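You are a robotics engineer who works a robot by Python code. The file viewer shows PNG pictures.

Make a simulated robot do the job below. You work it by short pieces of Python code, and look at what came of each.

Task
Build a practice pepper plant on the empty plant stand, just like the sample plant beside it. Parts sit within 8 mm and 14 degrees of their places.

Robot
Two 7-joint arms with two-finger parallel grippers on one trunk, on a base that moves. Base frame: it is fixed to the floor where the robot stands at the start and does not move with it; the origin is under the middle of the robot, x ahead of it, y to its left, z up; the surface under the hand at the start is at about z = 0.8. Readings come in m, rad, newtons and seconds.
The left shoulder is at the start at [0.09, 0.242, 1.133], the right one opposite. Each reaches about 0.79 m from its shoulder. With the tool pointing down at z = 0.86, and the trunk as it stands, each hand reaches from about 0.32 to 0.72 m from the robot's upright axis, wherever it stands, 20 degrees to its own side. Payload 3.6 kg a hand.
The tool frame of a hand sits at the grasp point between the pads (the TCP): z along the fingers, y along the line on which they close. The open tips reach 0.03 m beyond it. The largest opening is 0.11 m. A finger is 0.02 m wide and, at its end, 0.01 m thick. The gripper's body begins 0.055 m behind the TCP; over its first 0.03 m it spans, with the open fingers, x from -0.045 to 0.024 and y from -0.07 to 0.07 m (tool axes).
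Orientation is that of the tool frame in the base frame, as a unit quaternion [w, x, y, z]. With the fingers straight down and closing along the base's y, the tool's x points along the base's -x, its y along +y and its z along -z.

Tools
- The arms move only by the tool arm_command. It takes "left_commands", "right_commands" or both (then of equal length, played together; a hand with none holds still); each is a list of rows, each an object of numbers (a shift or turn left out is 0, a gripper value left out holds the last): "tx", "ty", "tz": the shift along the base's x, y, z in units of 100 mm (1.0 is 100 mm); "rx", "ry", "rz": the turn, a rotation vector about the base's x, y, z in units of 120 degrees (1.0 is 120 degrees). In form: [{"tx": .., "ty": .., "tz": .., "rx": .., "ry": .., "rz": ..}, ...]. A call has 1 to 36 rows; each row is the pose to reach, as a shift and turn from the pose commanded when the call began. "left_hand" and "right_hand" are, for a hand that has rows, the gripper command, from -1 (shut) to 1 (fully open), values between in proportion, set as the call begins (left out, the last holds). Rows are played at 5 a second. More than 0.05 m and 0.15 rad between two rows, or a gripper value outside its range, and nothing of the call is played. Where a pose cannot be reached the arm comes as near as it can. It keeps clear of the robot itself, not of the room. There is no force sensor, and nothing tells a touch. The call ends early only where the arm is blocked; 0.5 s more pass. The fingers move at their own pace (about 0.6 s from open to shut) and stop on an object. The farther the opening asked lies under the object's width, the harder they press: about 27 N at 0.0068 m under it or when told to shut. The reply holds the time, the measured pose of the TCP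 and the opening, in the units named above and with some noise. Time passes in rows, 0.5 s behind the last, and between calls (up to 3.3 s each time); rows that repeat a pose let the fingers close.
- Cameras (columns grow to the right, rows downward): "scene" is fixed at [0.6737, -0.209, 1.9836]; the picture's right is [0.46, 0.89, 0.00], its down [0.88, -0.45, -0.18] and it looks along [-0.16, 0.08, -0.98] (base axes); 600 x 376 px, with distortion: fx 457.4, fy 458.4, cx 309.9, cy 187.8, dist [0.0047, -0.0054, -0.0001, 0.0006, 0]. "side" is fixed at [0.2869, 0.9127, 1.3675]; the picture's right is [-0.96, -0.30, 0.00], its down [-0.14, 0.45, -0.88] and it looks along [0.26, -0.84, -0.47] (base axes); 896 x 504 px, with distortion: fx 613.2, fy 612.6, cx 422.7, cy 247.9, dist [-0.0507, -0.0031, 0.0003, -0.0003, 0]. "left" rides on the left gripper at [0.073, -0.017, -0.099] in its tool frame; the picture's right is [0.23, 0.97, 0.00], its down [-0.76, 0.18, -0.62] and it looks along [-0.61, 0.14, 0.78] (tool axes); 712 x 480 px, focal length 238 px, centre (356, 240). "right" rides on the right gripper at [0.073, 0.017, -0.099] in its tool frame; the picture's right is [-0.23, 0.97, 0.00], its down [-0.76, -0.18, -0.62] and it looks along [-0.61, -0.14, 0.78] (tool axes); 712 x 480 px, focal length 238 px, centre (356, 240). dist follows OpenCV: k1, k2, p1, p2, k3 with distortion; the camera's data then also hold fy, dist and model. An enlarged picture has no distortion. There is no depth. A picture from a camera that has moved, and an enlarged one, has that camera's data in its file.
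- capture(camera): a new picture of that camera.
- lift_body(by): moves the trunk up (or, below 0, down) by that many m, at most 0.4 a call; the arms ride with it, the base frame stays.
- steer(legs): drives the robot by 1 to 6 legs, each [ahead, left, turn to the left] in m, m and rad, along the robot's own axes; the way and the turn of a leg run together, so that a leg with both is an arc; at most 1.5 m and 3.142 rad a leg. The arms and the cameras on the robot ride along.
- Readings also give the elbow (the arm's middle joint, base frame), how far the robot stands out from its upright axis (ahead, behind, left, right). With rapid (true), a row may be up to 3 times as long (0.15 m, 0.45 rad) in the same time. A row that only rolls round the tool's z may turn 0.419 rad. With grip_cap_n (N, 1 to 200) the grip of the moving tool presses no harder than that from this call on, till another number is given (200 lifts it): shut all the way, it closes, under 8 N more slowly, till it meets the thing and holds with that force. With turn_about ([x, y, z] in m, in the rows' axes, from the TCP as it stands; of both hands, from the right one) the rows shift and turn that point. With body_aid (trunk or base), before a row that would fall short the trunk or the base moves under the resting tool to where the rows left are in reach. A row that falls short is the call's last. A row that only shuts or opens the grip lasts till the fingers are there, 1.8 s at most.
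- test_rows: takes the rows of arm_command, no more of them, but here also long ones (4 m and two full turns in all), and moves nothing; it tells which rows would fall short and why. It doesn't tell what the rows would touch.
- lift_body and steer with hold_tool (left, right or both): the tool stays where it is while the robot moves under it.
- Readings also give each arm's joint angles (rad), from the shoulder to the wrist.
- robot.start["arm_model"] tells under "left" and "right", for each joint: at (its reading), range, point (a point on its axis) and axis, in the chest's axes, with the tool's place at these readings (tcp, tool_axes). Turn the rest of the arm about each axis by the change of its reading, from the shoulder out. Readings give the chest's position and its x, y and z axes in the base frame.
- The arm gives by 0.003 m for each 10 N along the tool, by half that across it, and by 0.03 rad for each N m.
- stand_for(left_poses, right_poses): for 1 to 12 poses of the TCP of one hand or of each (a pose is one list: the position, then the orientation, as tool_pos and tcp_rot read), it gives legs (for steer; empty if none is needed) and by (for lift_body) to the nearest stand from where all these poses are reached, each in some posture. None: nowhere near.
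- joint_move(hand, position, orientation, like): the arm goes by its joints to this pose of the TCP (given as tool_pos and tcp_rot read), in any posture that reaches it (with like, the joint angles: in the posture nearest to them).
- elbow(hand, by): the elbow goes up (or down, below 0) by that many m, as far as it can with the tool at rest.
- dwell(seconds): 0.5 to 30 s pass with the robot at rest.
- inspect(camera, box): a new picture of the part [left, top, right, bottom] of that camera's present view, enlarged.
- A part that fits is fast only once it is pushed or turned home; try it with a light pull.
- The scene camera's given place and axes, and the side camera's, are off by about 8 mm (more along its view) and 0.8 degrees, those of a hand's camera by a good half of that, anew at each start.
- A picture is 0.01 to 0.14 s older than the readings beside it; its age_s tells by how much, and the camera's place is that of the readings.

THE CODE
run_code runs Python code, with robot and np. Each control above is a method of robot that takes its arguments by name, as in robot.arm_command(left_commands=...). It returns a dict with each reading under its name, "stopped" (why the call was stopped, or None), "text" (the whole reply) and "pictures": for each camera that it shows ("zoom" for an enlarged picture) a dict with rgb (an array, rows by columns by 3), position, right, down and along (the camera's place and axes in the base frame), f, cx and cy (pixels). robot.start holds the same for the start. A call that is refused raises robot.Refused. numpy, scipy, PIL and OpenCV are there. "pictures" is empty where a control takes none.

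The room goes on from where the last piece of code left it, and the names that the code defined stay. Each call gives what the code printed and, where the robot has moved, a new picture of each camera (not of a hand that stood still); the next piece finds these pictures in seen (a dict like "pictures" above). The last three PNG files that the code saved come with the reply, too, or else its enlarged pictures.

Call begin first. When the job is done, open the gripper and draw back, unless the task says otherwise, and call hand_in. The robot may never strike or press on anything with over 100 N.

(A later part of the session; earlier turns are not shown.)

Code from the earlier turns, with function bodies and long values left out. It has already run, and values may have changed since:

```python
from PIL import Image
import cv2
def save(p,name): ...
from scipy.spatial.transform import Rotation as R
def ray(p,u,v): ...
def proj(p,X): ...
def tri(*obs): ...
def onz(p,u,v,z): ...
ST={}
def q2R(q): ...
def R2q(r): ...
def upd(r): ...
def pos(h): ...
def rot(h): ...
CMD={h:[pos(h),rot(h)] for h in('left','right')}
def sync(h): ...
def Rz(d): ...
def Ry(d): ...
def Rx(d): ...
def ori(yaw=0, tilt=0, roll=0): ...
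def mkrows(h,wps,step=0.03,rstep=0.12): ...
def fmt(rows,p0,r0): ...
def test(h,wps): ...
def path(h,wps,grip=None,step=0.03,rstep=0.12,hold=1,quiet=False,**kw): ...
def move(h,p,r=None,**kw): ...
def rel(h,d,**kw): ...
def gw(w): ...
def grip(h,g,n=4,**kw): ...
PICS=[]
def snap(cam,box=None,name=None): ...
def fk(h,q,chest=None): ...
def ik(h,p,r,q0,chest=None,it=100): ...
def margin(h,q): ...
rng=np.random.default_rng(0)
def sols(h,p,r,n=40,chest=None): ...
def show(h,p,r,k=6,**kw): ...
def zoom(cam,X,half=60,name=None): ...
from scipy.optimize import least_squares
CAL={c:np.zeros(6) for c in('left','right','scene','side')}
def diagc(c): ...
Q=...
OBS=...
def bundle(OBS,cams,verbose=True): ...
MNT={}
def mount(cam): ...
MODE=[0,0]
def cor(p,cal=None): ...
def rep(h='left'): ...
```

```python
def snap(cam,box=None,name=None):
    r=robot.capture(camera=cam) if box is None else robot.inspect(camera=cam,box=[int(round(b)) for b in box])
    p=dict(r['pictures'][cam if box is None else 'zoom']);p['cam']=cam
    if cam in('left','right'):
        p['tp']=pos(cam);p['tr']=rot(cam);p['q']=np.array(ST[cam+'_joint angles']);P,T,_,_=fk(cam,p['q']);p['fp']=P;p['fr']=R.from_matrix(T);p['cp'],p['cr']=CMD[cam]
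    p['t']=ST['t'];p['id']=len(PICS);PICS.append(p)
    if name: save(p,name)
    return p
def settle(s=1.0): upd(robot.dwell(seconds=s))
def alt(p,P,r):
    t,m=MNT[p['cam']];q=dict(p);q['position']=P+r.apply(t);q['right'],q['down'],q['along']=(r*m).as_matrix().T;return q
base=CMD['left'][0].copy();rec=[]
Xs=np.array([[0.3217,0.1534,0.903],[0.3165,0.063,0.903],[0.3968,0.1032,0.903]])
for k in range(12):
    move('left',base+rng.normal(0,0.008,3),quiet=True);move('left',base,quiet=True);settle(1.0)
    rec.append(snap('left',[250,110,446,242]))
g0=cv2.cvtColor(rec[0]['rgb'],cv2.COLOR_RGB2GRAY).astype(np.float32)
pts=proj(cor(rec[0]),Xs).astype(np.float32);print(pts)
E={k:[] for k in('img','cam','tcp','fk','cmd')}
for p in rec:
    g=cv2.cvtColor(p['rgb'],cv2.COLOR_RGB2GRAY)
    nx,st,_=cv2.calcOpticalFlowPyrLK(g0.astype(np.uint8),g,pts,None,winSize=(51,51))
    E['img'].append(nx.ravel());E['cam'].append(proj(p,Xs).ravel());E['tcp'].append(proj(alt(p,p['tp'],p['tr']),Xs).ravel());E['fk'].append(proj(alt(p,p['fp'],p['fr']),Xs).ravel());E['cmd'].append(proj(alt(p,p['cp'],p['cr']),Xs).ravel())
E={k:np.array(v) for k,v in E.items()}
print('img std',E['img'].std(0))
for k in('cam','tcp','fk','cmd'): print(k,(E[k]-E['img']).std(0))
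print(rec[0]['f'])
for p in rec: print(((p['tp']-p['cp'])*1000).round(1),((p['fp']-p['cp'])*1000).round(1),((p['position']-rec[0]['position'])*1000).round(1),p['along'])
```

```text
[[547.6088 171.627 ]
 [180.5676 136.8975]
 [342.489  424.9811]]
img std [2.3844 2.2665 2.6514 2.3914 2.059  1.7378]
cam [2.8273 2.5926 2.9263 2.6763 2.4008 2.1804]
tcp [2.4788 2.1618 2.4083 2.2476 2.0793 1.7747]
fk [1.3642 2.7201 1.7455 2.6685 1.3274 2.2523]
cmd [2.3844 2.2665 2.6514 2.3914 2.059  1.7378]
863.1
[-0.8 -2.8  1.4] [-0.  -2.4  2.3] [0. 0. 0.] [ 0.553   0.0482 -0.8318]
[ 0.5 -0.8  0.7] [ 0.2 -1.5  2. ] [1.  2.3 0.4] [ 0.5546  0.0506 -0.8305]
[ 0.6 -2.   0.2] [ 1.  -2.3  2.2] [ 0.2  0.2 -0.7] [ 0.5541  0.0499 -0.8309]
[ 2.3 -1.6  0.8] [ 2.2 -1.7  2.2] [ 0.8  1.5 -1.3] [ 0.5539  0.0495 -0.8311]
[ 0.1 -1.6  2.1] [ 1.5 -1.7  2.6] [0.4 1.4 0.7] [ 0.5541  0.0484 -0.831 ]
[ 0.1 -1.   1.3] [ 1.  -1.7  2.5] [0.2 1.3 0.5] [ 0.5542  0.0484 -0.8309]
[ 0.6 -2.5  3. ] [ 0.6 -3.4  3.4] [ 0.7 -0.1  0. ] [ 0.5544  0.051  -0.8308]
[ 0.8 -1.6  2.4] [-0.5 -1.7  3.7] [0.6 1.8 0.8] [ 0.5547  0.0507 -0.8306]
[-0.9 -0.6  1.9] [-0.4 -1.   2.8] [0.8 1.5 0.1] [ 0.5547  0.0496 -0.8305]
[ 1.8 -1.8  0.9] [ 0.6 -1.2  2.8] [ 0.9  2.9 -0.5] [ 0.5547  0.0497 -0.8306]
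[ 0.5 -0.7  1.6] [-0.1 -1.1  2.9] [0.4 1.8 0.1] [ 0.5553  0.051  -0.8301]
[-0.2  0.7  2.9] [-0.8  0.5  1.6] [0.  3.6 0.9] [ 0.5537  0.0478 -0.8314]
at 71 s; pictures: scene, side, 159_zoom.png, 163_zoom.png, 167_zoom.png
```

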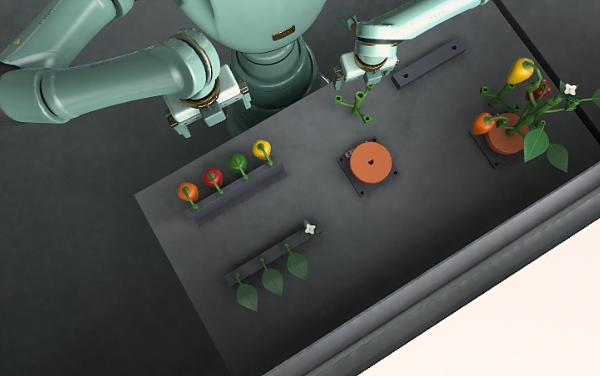

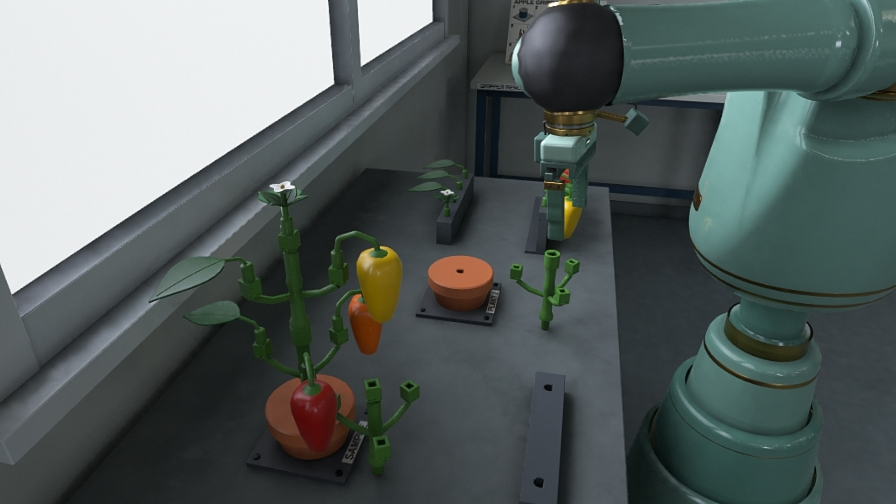

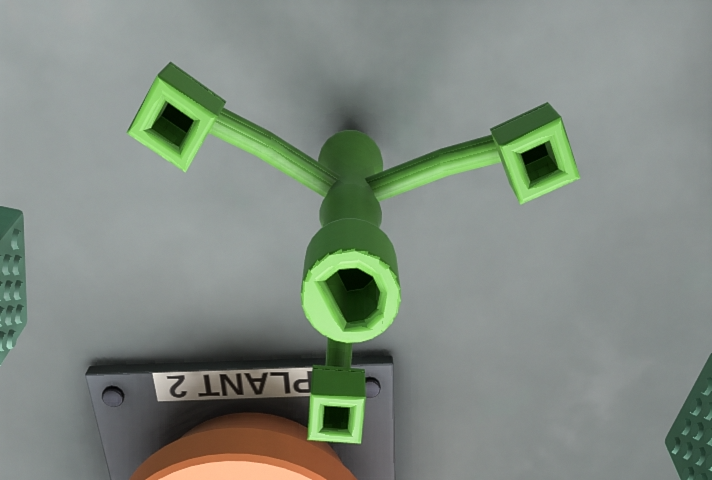

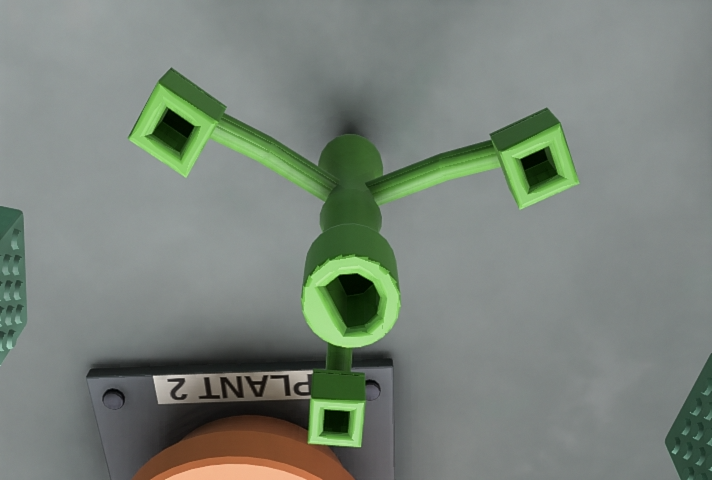

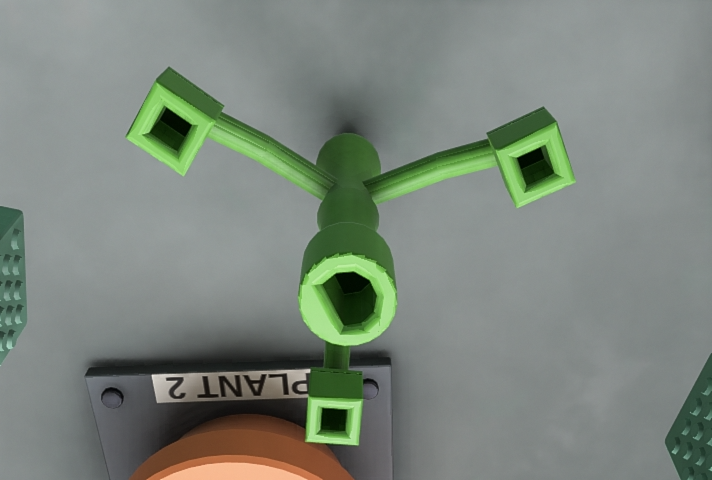

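```python
def fused(p):
    t,m=MNT[p['cam']];M=R.from_matrix(np.stack([p['right'],p['down'],p['along']],1))
    rs=[p['tr'],M*m.inv()]+([p['fr']] if 'fr' in p else [])
    r=R.concatenate(rs).mean()
    ps=[p['tp'],p['position']-r.apply(t)]+([p['fp']] if 'fp' in p else [])
    return np.mean(ps,0),r
def cor(p,cal=None):
    cal=CAL[p['cam']] if cal is None else cal
    if p['cam'] in MNT:
        if 'fu' not in p: p['fu']=fused(p)
        t,m=MNT[p['cam']];P,r=p['fu'];M=(r*m).as_matrix();P=P+r.apply(t)
    else:
        M=np.stack([p['right'],p['down'],p['along']],1);u,_,vt=np.linalg.svd(M);M=u@vt;P=p['position']
    q=dict(p);q['position']=P+M@cal[:3]
    q['right'],q['down'],q['along']=(M@R.from_rotvec(cal[3:6]).as_matrix()).T
    return q
MNT['left']=mount('left');print(MNT['left'][0])
path('left',[([0.34,0.15,1.10],ori(0,0)),([0.33,0.42,1.22],ori(20,0))])
move('right',[0.38,-0.27,1.03],ori(10,0));settle()
zoom('right',[0.37,-0.21,0.89],70,'z1.png')
zoom('right',[0.38,-0.35,0.89],70,'z2.png')
print(ST['right_joint angles'])
```

```text
[ 0.0738 -0.0172 -0.0984]
left at [0.3295 0.4194 1.2194] err mm [-0.5 -0.6 -0.6] deg [ 0.09  0.13 -0.3 ] w 0.1098
right at [ 0.3806 -0.2708  1.0324] err mm [ 0.6 -0.8  2.4] deg [-0.08 -0.35  0.1 ] w 0.1099
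zoom 60 right f 813.3 z1.png
zoom 62 right f 813.3 z2.png
[1.587, 1.094, -1.714, 2.152, -2.227, 1.703, -2.765]
at 77 s; pictures: scene, right, left, side, z1.png, z2.png
```

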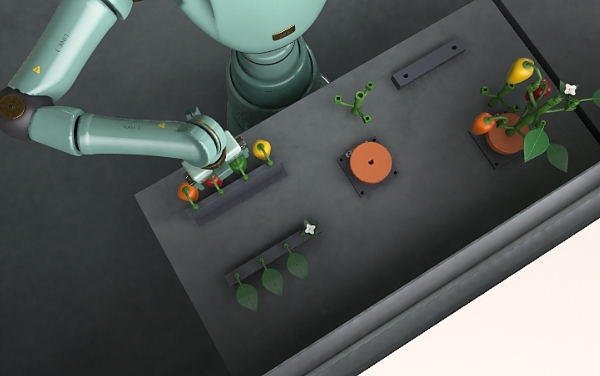

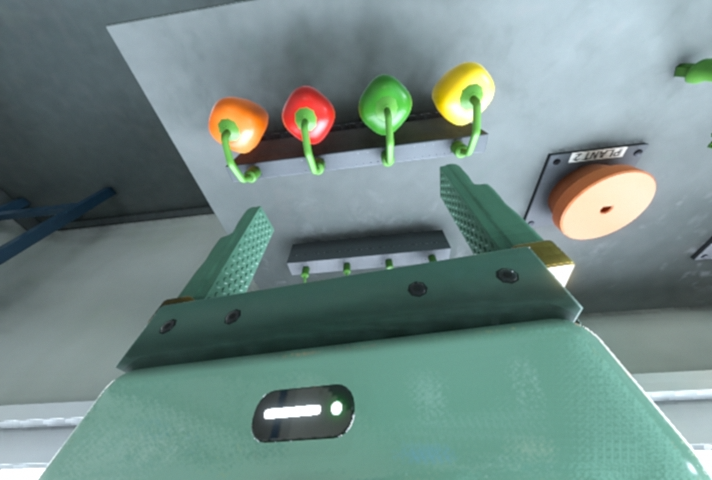

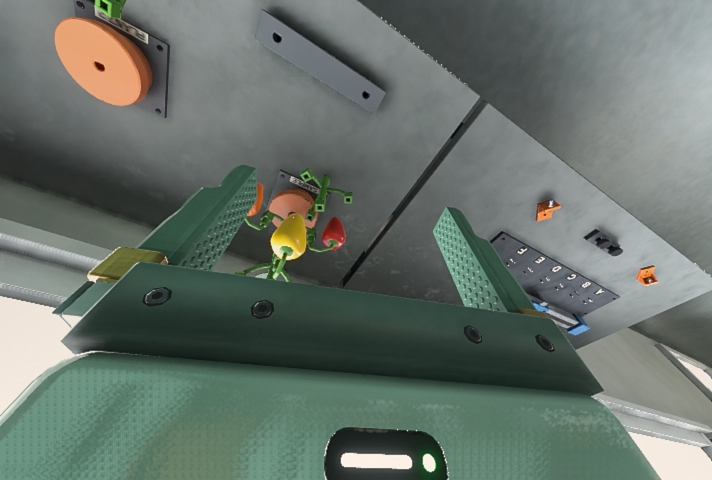

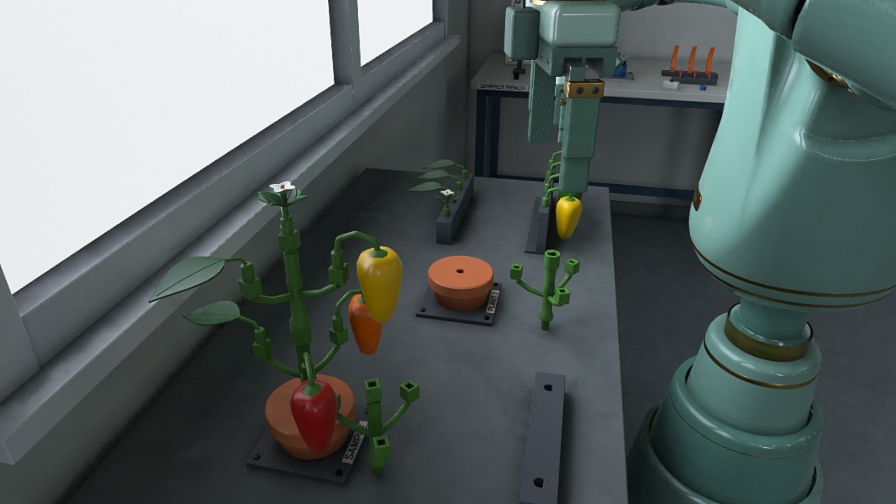

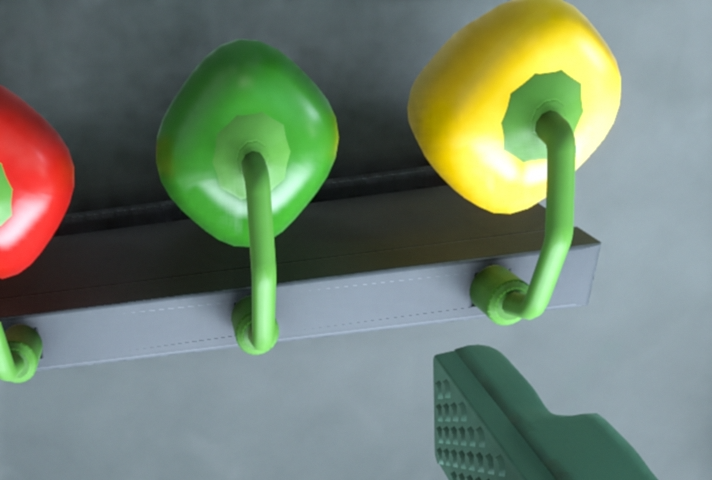

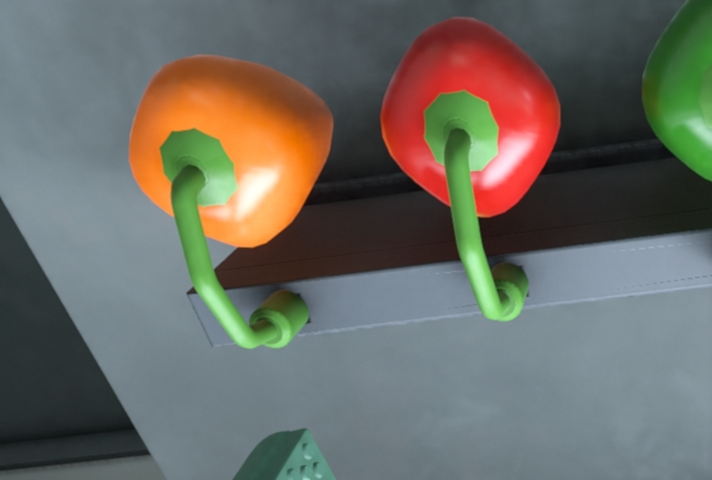

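```python
move('right',[0.55,-0.22,1.0],ori(10,0));settle()
zoom('right',[0.585,-0.17,0.86],50,'z1.png')
zoom('right',[0.60,-0.29,0.86],70,'z2.png')
print(ST['right_joint angles'])
move('right',[0.51,-0.14,0.93],ori(-10,25));settle()
zoom('right',[0.585,-0.16,0.87],50,'z3.png')
```

```text
right at [ 0.5493 -0.2181  1.0031] err mm [-0.7  1.9  3.1] deg [ 0.03 -0.34 -0.02] w 0.1099
zoom 64 right f 1140.4 z1.png
zoom 66 right f 813.3 z2.png
[1.63, 0.559, -1.868, 1.312, -1.946, 1.506, -3.009]
right at [ 0.51   -0.1394  0.9314] err mm [0.  0.6 1.4] deg [ 0.19 -0.52 -0.05] w 0.1099
zoom 68 right f 1140.4 z3.png
at 82 s; pictures: scene, right, side, z1.png, z2.png, z3.png
```

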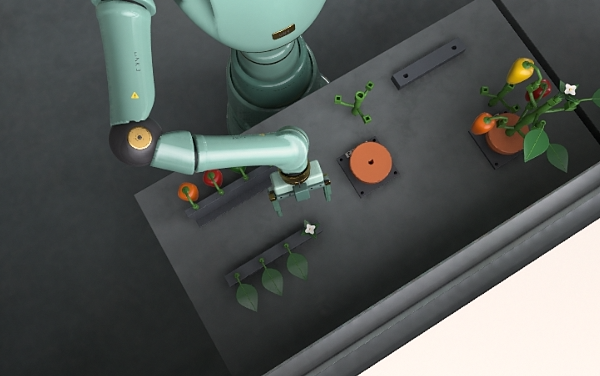

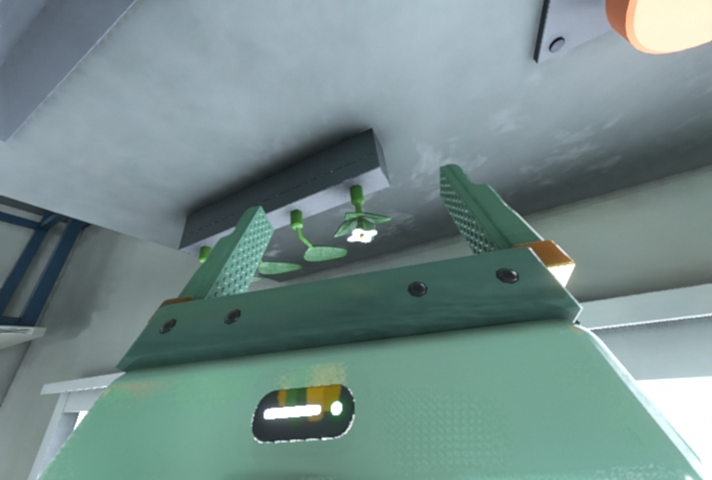

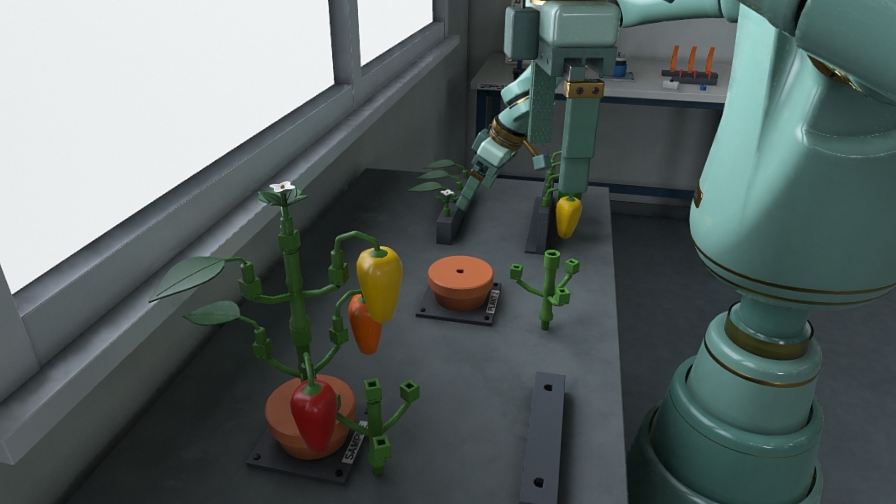

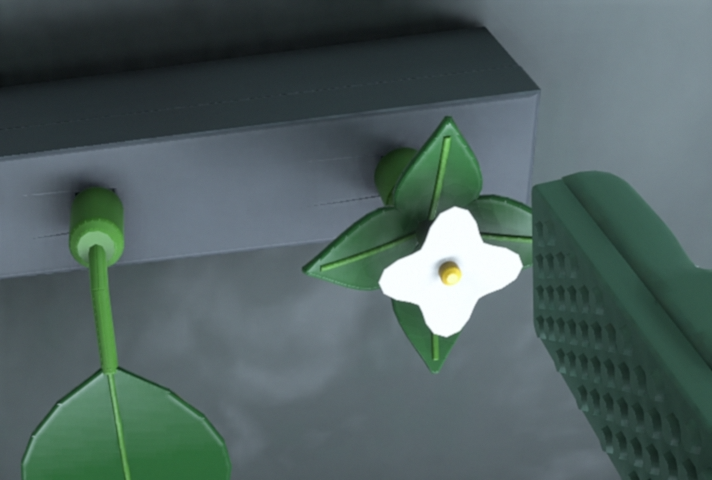

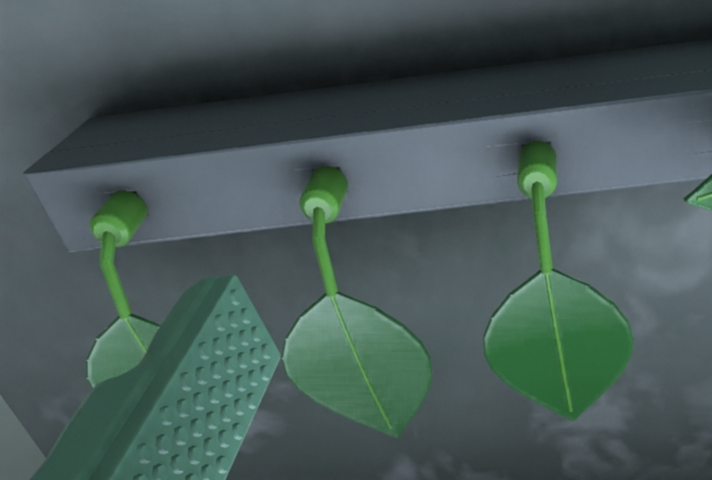

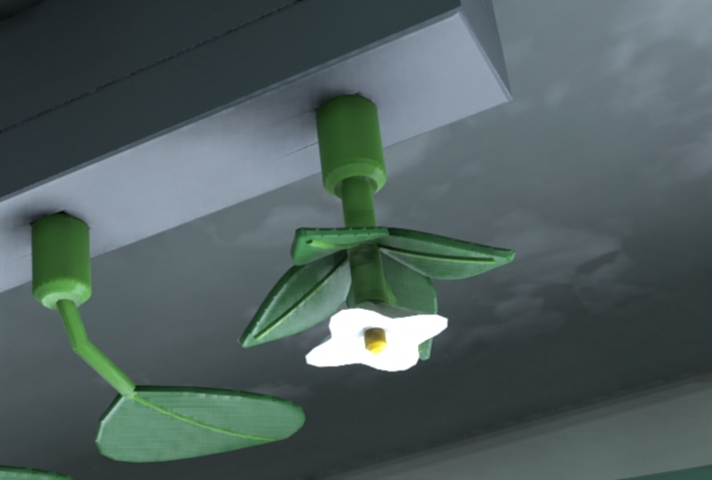

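```python
path('right',[([0.50,-0.12,1.0],ori(-10,10)),([0.49,0.04,1.0],ori(0,0))]);settle()
zoom('right',[0.491,0.066,0.85],70,'z1.png')
move('right',[0.35,0.06,1.03],ori(0,0));settle()
zoom('right',[0.345,0.107,0.89],70,'z2.png')
path('right',[([0.34,-0.04,1.0],ori(10,0)),([0.33,-0.04,0.91],ori(10,0))]);settle()
zoom('right',[0.345,0.107,0.82],40,'z3.png')
print(ST['right_joint angles'])
```

```text
right at [0.4882 0.0416 1.0039] err mm [-1.8  1.6  3.9] deg [-0.23 -0.11 -0.11] w 0.1099
zoom 70 right f 814.6 z1.png
right at [0.3493 0.0611 1.0326] err mm [-0.7  1.1  2.6] deg [-0.11 -0.23 -0.11] w 0.1099
zoom 72 right f 813.3 z2.png
right at [ 0.3286 -0.0404  0.9111] err mm [-1.4 -0.4  1.1] deg [-0.09 -0.24 -0.02] w 0.1099
zoom 74 right f 1421.5 z3.png
[1.429, 0.302, -1.969, 1.923, -2.367, 1.452, -2.002]
at 91 s; pictures: scene, right, side, z1.png, z2.png, z3.png
```

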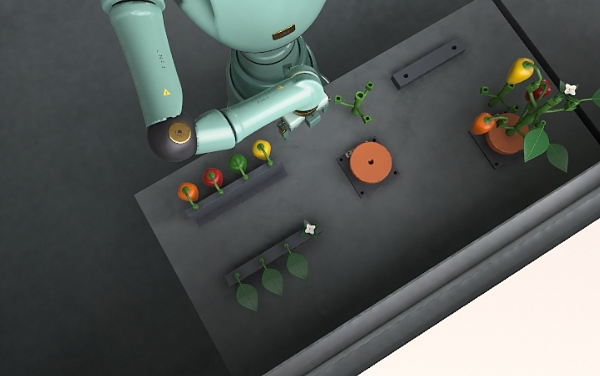

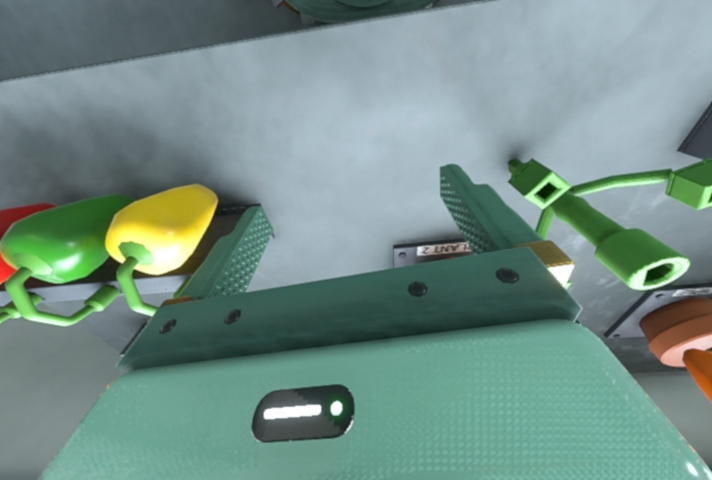

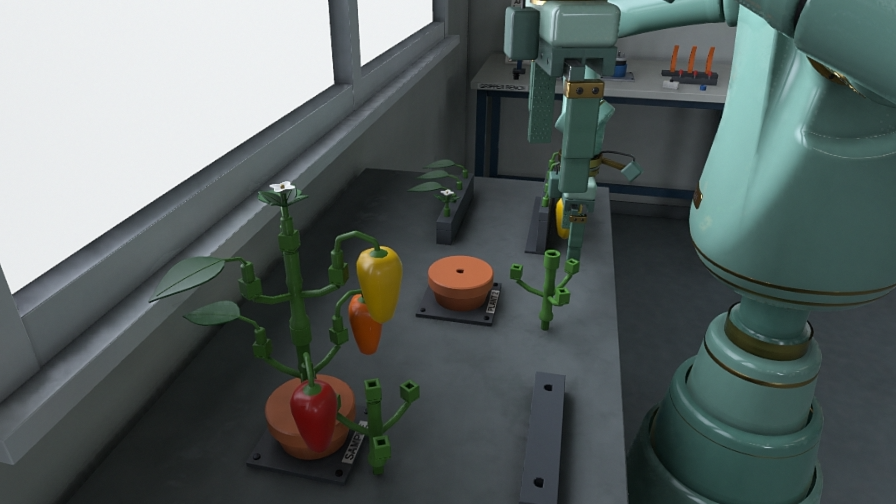

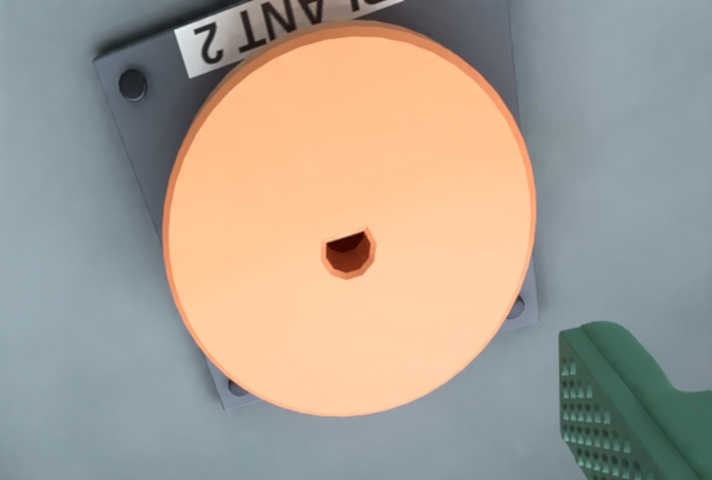

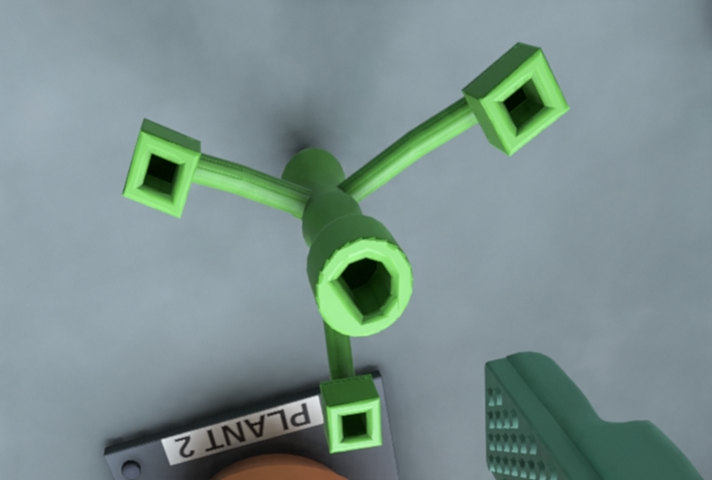

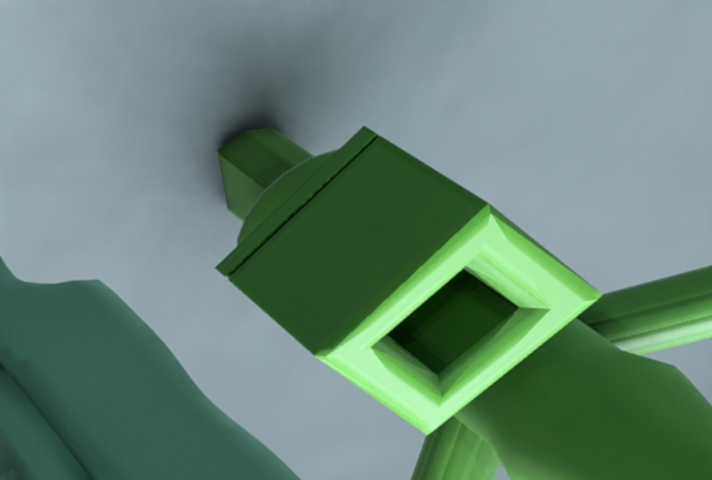

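```python
path('right',[([0.33,-0.04,1.03],ori(10,0)),([0.36,0.08,1.03],ori(-20,0)),([0.355,0.10,1.03],ori(-100,0))]);settle()
zoom('right',[0.345,0.107,0.89],70,'z1.png')
move('right',[0.37,0.08,1.03],ori(-200,0));settle()
zoom('right',[0.345,0.107,0.89],70,'z2.png')
move('right',[0.36,0.03,1.0],ori(-265,0));settle()
zoom('right',[0.345,0.107,0.87],70,'z3.png')
print(ST['right_joint angles'])
```

```text
right at [0.354  0.1018 1.0309] err mm [-1.   1.8  0.9] deg [-0.29  0.35 -0.23] w 0.1099
zoom 76 right f 814.6 z1.png
right at [0.3696 0.0799 1.0305] err mm [-0.4 -0.1  0.5] deg [ 0.19  0.43 -0.04] w 0.1099
zoom 78 right f 814.6 z2.png
right at [0.3595 0.0305 1.0006] err mm [-0.5  0.5  0.6] deg [ 0.49 -0.14 -0.06] w 0.1099
zoom 80 right f 813.3 z3.png
[1.307, 0.15, -1.529, 1.777, -2.555, 1.983, 2.44]
at 105 s; pictures: scene, right, side, z1.png, z2.png, z3.png
```

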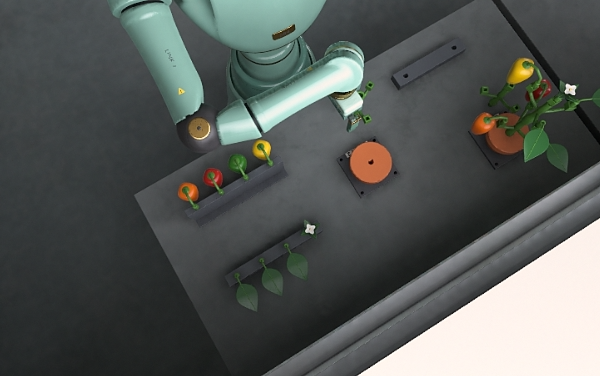

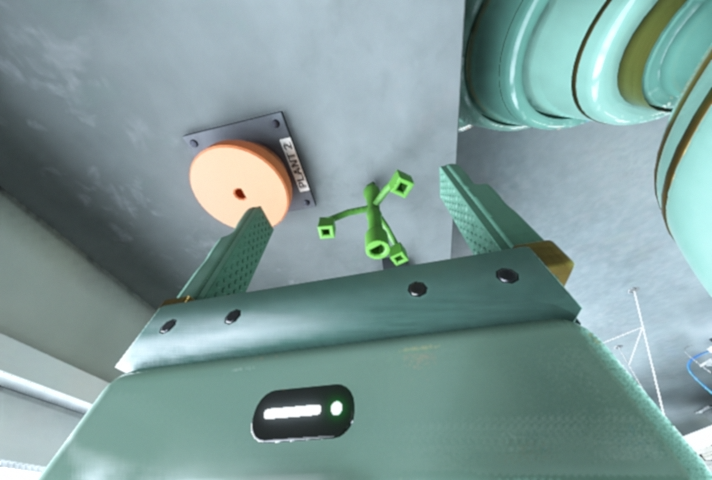

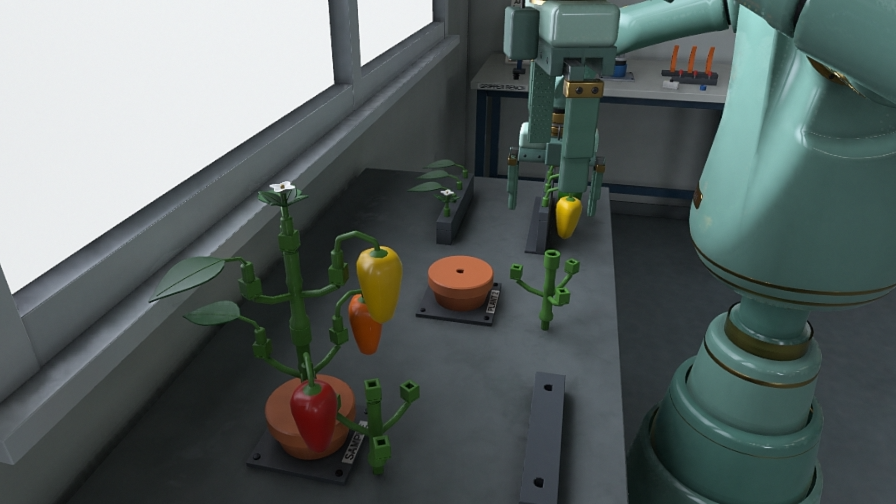

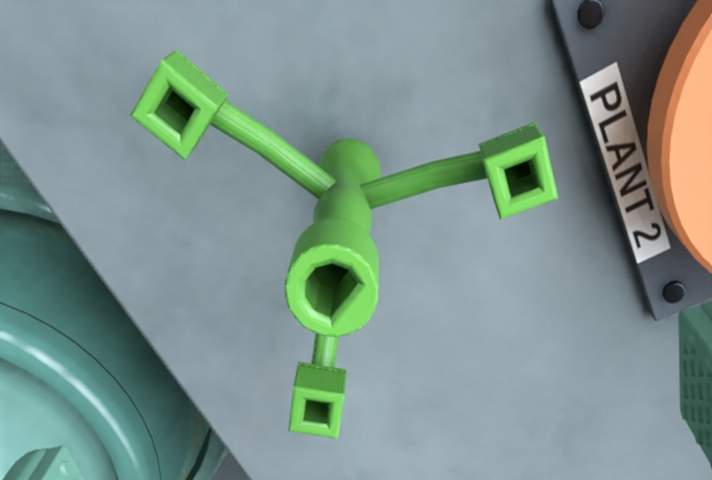

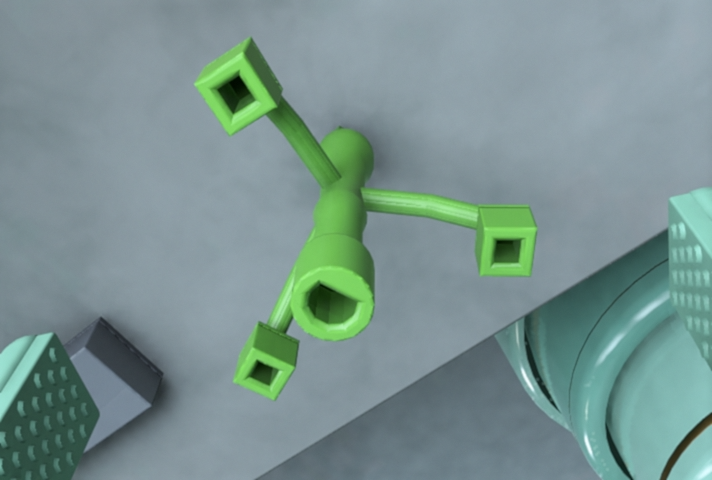

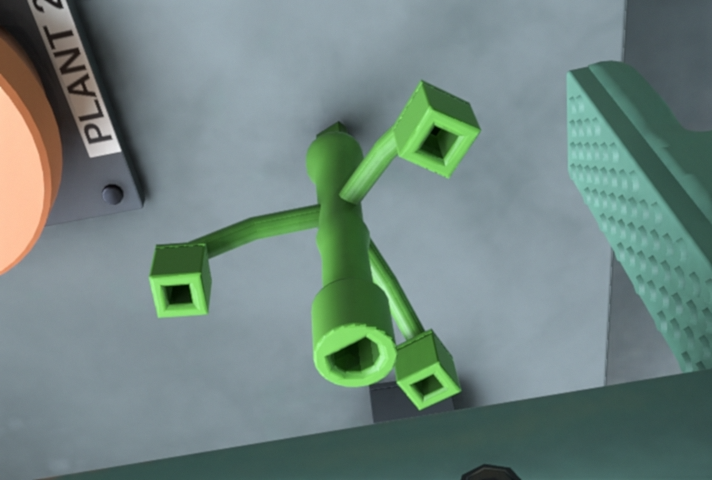

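```python
path('right',[([0.38,-0.05,1.03],ori(-240,0)),([0.40,-0.21,1.0],ori(-180,0))]);settle()
zoom('right',[0.39,-0.20,0.89],70,'z1.png')
z=snap('side',[410,240,590,340],'z2.png');print(z['id'],z['f'])
z=snap('side',[240,350,440,490],'z3.png');print(z['id'],z['f'])
```

```text
right at [ 0.4003 -0.2106  1.0014] err mm [ 0.3 -0.6  1.4] deg [ 0.34  0.34 -0.  ] w 0.1099
zoom 82 right f 813.3 z1.png
83 3038.2
84 2167.7
at 109 s; pictures: scene, right, side, z1.png, z2.png, z3.png
```

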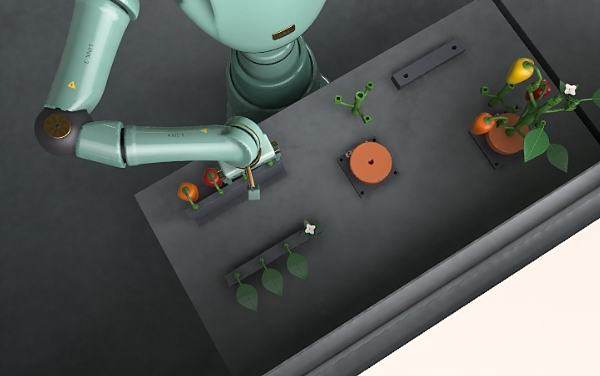

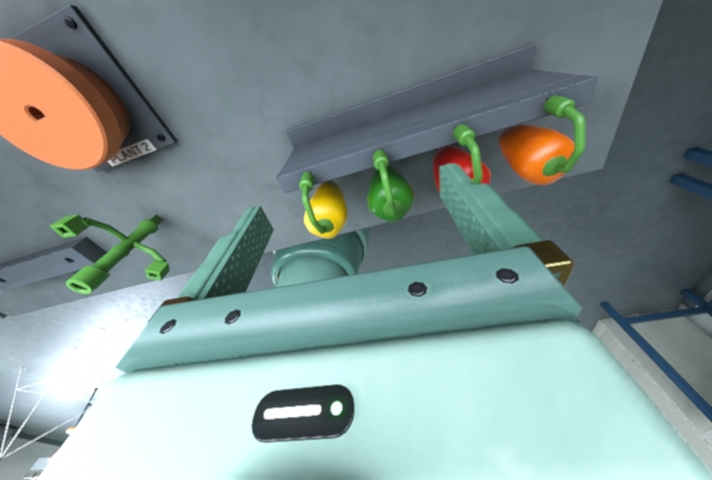

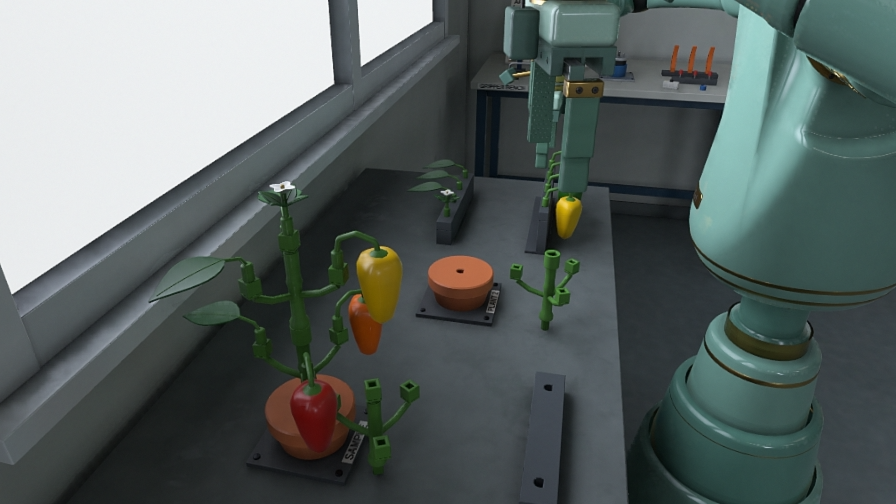

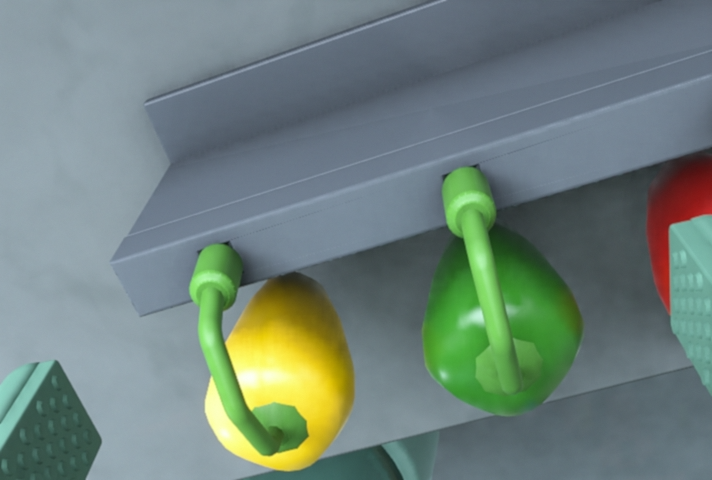

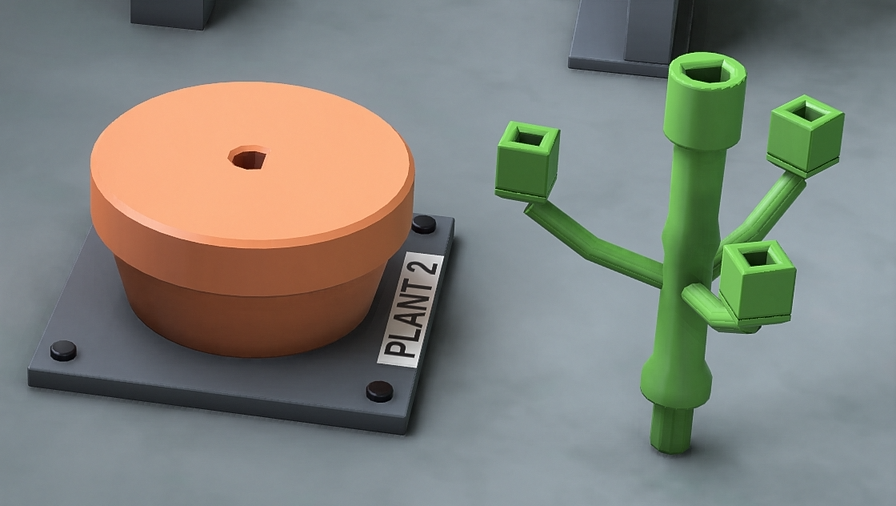

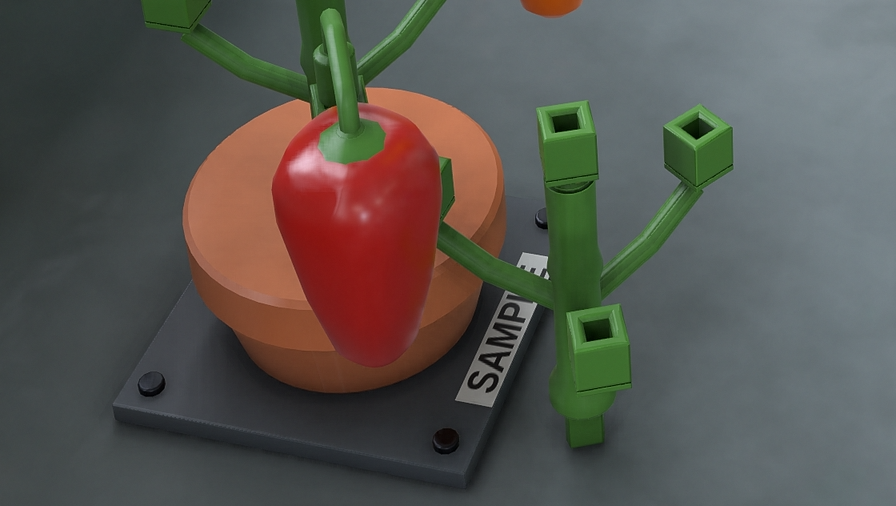

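```python
MNT['right']=mount('right');print(MNT['right'][0])
for p in PICS: p.pop('fu',None)
Q.update({72:dict(a3=[(138,146),(197,164),(180,218),(122,194)],a2=[(480,97),(541,48),(570,107),(510,155)],a1=[(326,406),(378,398),(382,446),(331,454)]),
74:dict(a3=[(318,356),(488,205),(600,296),(428,434)]),
76:dict(a2=[(166,59),(218,104),(185,158),(132,114)],a1=[(485,158),(543,137),(558,198),(501,218)],a3=[(293,387),(344,393),(338,437),(289,431)]),
78:dict(a1=[(195,85),(240,48),(275,100),(231,135)],a3=[(484,229),(537,230),(531,276),(479,276)],a2=[(250,345),(293,362),(276,401),(233,381)]),
80:dict(a3=[(430,106),(480,129),(449,177),(400,154)],a1=[(150,276),(201,272),(208,315),(157,318)],a2=[(397,380),(438,363),(460,392),(421,410)]),
83:dict(a1=[(511,121),(560,127),(548,153),(498,147)],a3=[(806,95),(845,114),(811,130),(770,109)],a2=[(722,245),(776,240),(796,267),(741,273)]),
84:dict(b0=[(537,107),(589,101),(596,135),(543,141)],b1=[(699,104),(733,127),(697,150),(663,127)],b2=[(567,312),(619,304),(628,340),(575,349)])})
OBS=[(i,n,diagc(c)) for i,d in Q.items() for n,c in d.items()]
OBS+=[(12,'b3',(285,450)),(14,'b3',(488,149)),
 (24,'hl',(339,247)),(24,'hr',(383,246)),(28,'hl',(346,177)),(28,'hr',(447,174)),(32,'hr',(343,197)),(32,'hl',(329,241)),(36,'hr',(295,235)),(36,'hl',(333,266)),(70,'hl',(323,240)),(70,'hr',(368,226))]
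for i,d in {24:dict(L3=(248,19),L4=(254,61),L1=(466,15),L2=(468,55)),42:dict(L1=(594,201),L2=(631,206),L3=(538,386),L4=(572,390)),44:dict(L1=(586,159),L2=(616,166),L3=(524,250),L4=(550,257)),46:dict(L3=(177,384),L4=(182,413)),70:dict(L3=(174,29),L4=(190,78)),72:dict(L3=(161,438),L4=(170,465)),76:dict(L1=(580,81),L2=(616,63),L3=(637,263),L4=(670,247)),80:dict(L2=(89,157),L1=(119,153)),22:dict(L4=(219,32),L2=(463,27)),83:dict(L4=(407,252),L3=(444,256),L1=(416,367),L2=(377,363)),
 84:dict(S2=(456,401),S1=(491,407),S4=(524,253)),20:dict(S3=(169,104),S4=(152,122),S2=(273,209)),18:dict(S3=(211,136),S4=(217,157)),12:dict(S1=(352,342),S2=(345,380)),10:dict(S3=(113,261),S4=(103,299)),8:dict(S3=(345,84),S4=(340,101))}.items():
    OBS+=[(i,n,uv) for n,uv in d.items()]
PN={}
def bundle(OBS,cams,verbose=True,sp=0.0004,sr=0.0008):
    names=sorted({o[1] for o in OBS});X0=[]
    for n in names: X0.append(tri(*[(cor(PICS[i]),*uv) for i,m,uv in OBS if m==n])[0])
    ids=sorted({o[0] for o in OBS if PICS[o[0]]['cam'] in MNT});nc=6*len(cams);nx=3*len(names)
    base={i:cor(PICS[i],np.zeros(6)) for i in {o[0] for o in OBS}}
    by={i:([names.index(o[1]) for o in OBS if o[0]==i],np.array([o[2] for o in OBS if o[0]==i],float)) for i in base}
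    def res(x):
        cal=dict(CAL)
        for k,c in enumerate(cams): cal[c]=x[6*k:6*k+6]
        X=x[nc:nc+nx].reshape(-1,3);N=dict(zip(ids,x[nc+nx:].reshape(-1,6)));out=[]
        for i,(ix,uv) in by.items():
            p=base[i];c=cal[p['cam']]+N.get(i,0);M=np.stack([p['right'],p['down'],p['along']],1)
            q=dict(p);q['position']=p['position']+M@c[:3];q['right'],q['down'],q['along']=(M@R.from_rotvec(c[3:]).as_matrix()).T
            out.append((proj(q,X[ix])-uv).ravel())
        pr=[np.r_[cal[c][:3]/0.005,cal[c][3:]/0.01] for c in cams]+[np.r_[N[i][:3]/sp,N[i][3:]/sr]/(1 if 'fp' in PICS[i] else 1.5) for i in ids]
        return np.concatenate(out+pr)
    s=least_squares(res,np.r_[np.concatenate([CAL[c] for c in cams]),np.ravel(X0),np.zeros(6*len(ids))],x_scale=0.001,loss='soft_l1',f_scale=2)
    X=dict(zip(names,s.x[nc:nc+nx].reshape(-1,3)));rr=res(s.x)[:2*len(OBS)].reshape(-1,2)
    sdv=np.sqrt(np.diag(np.linalg.inv(s.jac.T@s.jac)))
    for k,c in enumerate(cams): CAL[c]=s.x[6*k:6*k+6].copy();print(c,(CAL[c][:3]*1000).round(2),np.degrees(CAL[c][3:]).round(3),'+-',(sdv[6*k:6*k+3]*1000).round(2),np.degrees(sdv[6*k+3:6*k+6]).round(3))
    PN.update(dict(zip(ids,s.x[nc+nx:].reshape(-1,6))))
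    lab=[(i,names[j]) for i,(ix,uv) in by.items() for j in ix]
    print('big',[(l,e.round(1)) for l,e in zip(lab,rr) if np.abs(e).max()>2.5]);print('rms',rr.std(),'pose noise',np.std([PN[i] for i in ids],0)*1000)
    if verbose:
        for k,n in enumerate(names): print(n,X[n],(sdv[nc+3*k:nc+3*k+3]*1000).round(1))
    return X
X=bundle(OBS,['left','right','side'])
def crop(i,c,h,k):
    a=PICS[i]['rgb'][max(0,c[1]-h):c[1]+h,c[0]-h:c[0]+h].astype(float)
    a=np.clip((a-20)*2.2,0,255).astype(np.uint8);return cv2.resize(a,(k,k),interpolation=cv2.INTER_CUBIC)
Image.fromarray(np.hstack([crop(18,(380,108),36,300),crop(20,(340,148),36,300),crop(84,(585,425),40,300),crop(16,(378,145),30,300)])).save('z1.png')
```

```text
[ 0.0735  0.0172 -0.0996]
left [1.1  0.54 5.08] [-0.336  0.231  0.583] +- [0.51 1.07 1.27] [0.102 0.109 0.085]
right [ 3.67  2.21 -0.9 ] [-0.116  0.125  0.158] +- [0.55 1.07 1.27] [0.107 0.119 0.106]
side [-0.84  0.71 -6.78] [ 0.037 -0.498  0.455] +- [1.49 1.99 2.03] [0.11  0.092 0.113]
big [((20, 'b2'), array([-2.4,  3.4])), ((40, 'a3'), array([-3.2,  0.8])), ((72, 'a3'), array([ 1.4, -5. ])), ((78, 'a3'), array([ 0.1, -3.4]))]
rms 0.8016326169242427 pose noise [0.3292 0.2743 0.1289 0.3968 0.3487 0.2072]
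L1 [0.429  0.0983 0.8081] [0.3 0.3 1.5]
L2 [0.4419 0.0989 0.8075] [0.3 0.3 1.5]
L3 [0.4333 0.0283 0.8077] [0.3 0.3 1.5]
L4 [0.4465 0.0291 0.8077] [0.3 0.3 1.5]
S1 [0.5257 0.4556 0.8077] [0.7 0.7 1.6]
S2 [0.5381 0.4567 0.8077] [0.7 0.6 1.4]
S3 [0.5296 0.3859 0.8079] [0.7 0.6 1.4]
S4 [0.5426 0.3871 0.808 ] [0.6 0.6 1.3]
a1 [0.397  0.103  0.9025] [0.2 0.2 1.5]
a2 [0.3219 0.1529 0.9024] [0.3 0.3 1.5]
a3 [0.3166 0.0625 0.9021] [0.2 0.2 1.5]
b0 [0.4937 0.4524 0.9354] [0.5 0.5 1.4]
b1 [0.4673 0.4078 0.9024] [0.5 0.4 1.3]
b2 [0.4675 0.4976 0.9025] [0.6 0.5 1.4]
b3 [0.545  0.4526 0.9012] [0.6 0.5 1.5]
hl [0.4886 0.0604 0.8585] [0.4 0.3 1.7]
hr [0.4877 0.074  0.8584] [0.4 0.3 1.7]
at 109 s; pictures: z1.png
```

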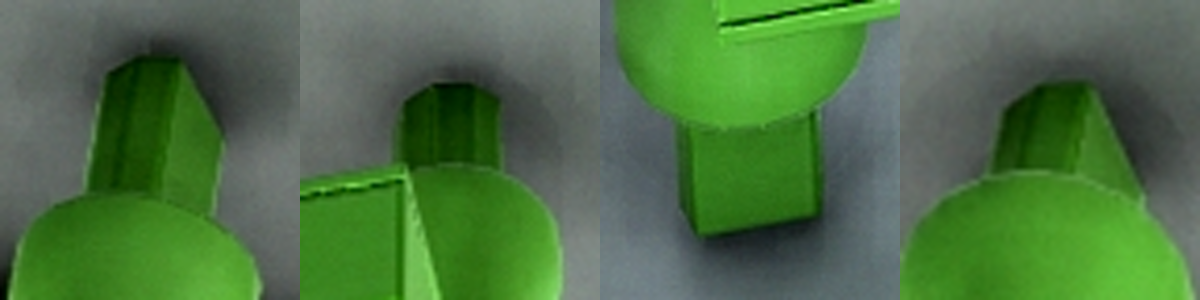

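```python
def corn(i):
    p=PICS[i];return cor(p,CAL[p['cam']]+PN.get(i,0))
V=np.array([onz(corn(28),*uv,0.8585) for uv in [(346,177),(447,174),(458,217),(447,254),(418,277),(383,278),(352,256),(338,219)]])
Vi=np.array([onz(corn(28),*uv,0.857) for uv in [(355,187),(439,185),(445,217),(437,246),(414,264),(386,265),(361,248),(349,219)]])
def fitc(V):
    s=least_squares(lambda x:np.hypot(V[:,0]-x[0],V[:,1]-x[1])-x[2],[*V[:,:2].mean(0),0.01]);return s.x,s.fun
print(fitc(V[2:]),fitc(Vi[2:]),V[:2],Vi[:2])
def circ(c,r,n=48): 
    a=np.linspace(0,2*np.pi,n+1);return np.array(c)+np.stack([r*np.cos(a),r*np.sin(a),0*a],1)
def sq(c,s,az):
    a=np.radians(az+45+90*np.arange(5));return np.array(c)+np.stack([np.cos(a),np.sin(a),0*a],1)*s/np.sqrt(2)
def dsh(c,r,fl,az):
    a0=np.arccos(fl/r);a=np.radians(az)+np.r_[np.linspace(a0,2*np.pi-a0,24),a0]
    return np.array(c)+np.stack([r*np.cos(a),r*np.sin(a),0*a],1)
def draw(p,curves,name=None,col=(255,0,255),gain=1.0):
    im=np.ascontiguousarray(np.clip(p['rgb']*float(gain),0,255).astype(np.uint8))
    for cv in curves:
        uv=proj(p,cv);cv2.polylines(im,[(np.clip(uv,-3000,3000)*16).round().astype(np.int32)],False,col,1,cv2.LINE_AA,4)
    if name: Image.fromarray(im).save(name)
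    return im
def pol(r,az,z=0): return np.array([r*np.cos(np.radians(az)),r*np.sin(np.radians(az)),z])
def stemA(c,az):  # c: peg tip, az: flat direction
    c=np.array(c);Z=lambda z:c+[0,0,z]
    cv=[dsh(Z(0),0.0065,0.0035,az),dsh(Z(0.02),0.0065,0.0035,az),circ(Z(0.02),0.011),circ(Z(0.131),0.0125),circ(Z(0.109),0.0125),dsh(Z(0.131),0.0085,0.005,az)]
    return cv+[sq(c+pol(0.052,az+60+120*k,0.1023),0.017,az+60+120*k) for k in range(3)]
A0=np.array([0.3452,0.1061,0.8])
draw(corn(44),stemA(A0,296.6),'z1.png');draw(corn(74),stemA(A0,296.6),'z2.png');draw(corn(83),stemA(A0,296.6)+[dsh([0.4926,0.0672,0.8585],0.0085,0.005,183.5),circ([0.4926,0.0672,0.8585],0.05)],'z3.png')
print(tri((corn(46),381,308),(corn(42),356,255),(corn(72),364,287),(corn(78),333,303),(corn(83),707,70)))
```

```text
(array([0.4936, 0.0676, 0.0083]), array([-0.,  0.,  0.,  0., -0.,  0.])) (array([0.4936, 0.0675, 0.0067]), array([-0.0001,  0.0001,  0.    , -0.    , -0.0001,  0.0001])) [[0.4886 0.0603 0.8585]
 [0.4877 0.0741 0.8585]] [[0.49   0.0615 0.857 ]
 [0.4893 0.0731 0.857 ]]
(array([0.3451, 0.1062, 0.9353]), array([0.0001, 0.0001, 0.0002, 0.0003, 0.0002]))
at 109 s; pictures: z1.png, z2.png, z3.png
```

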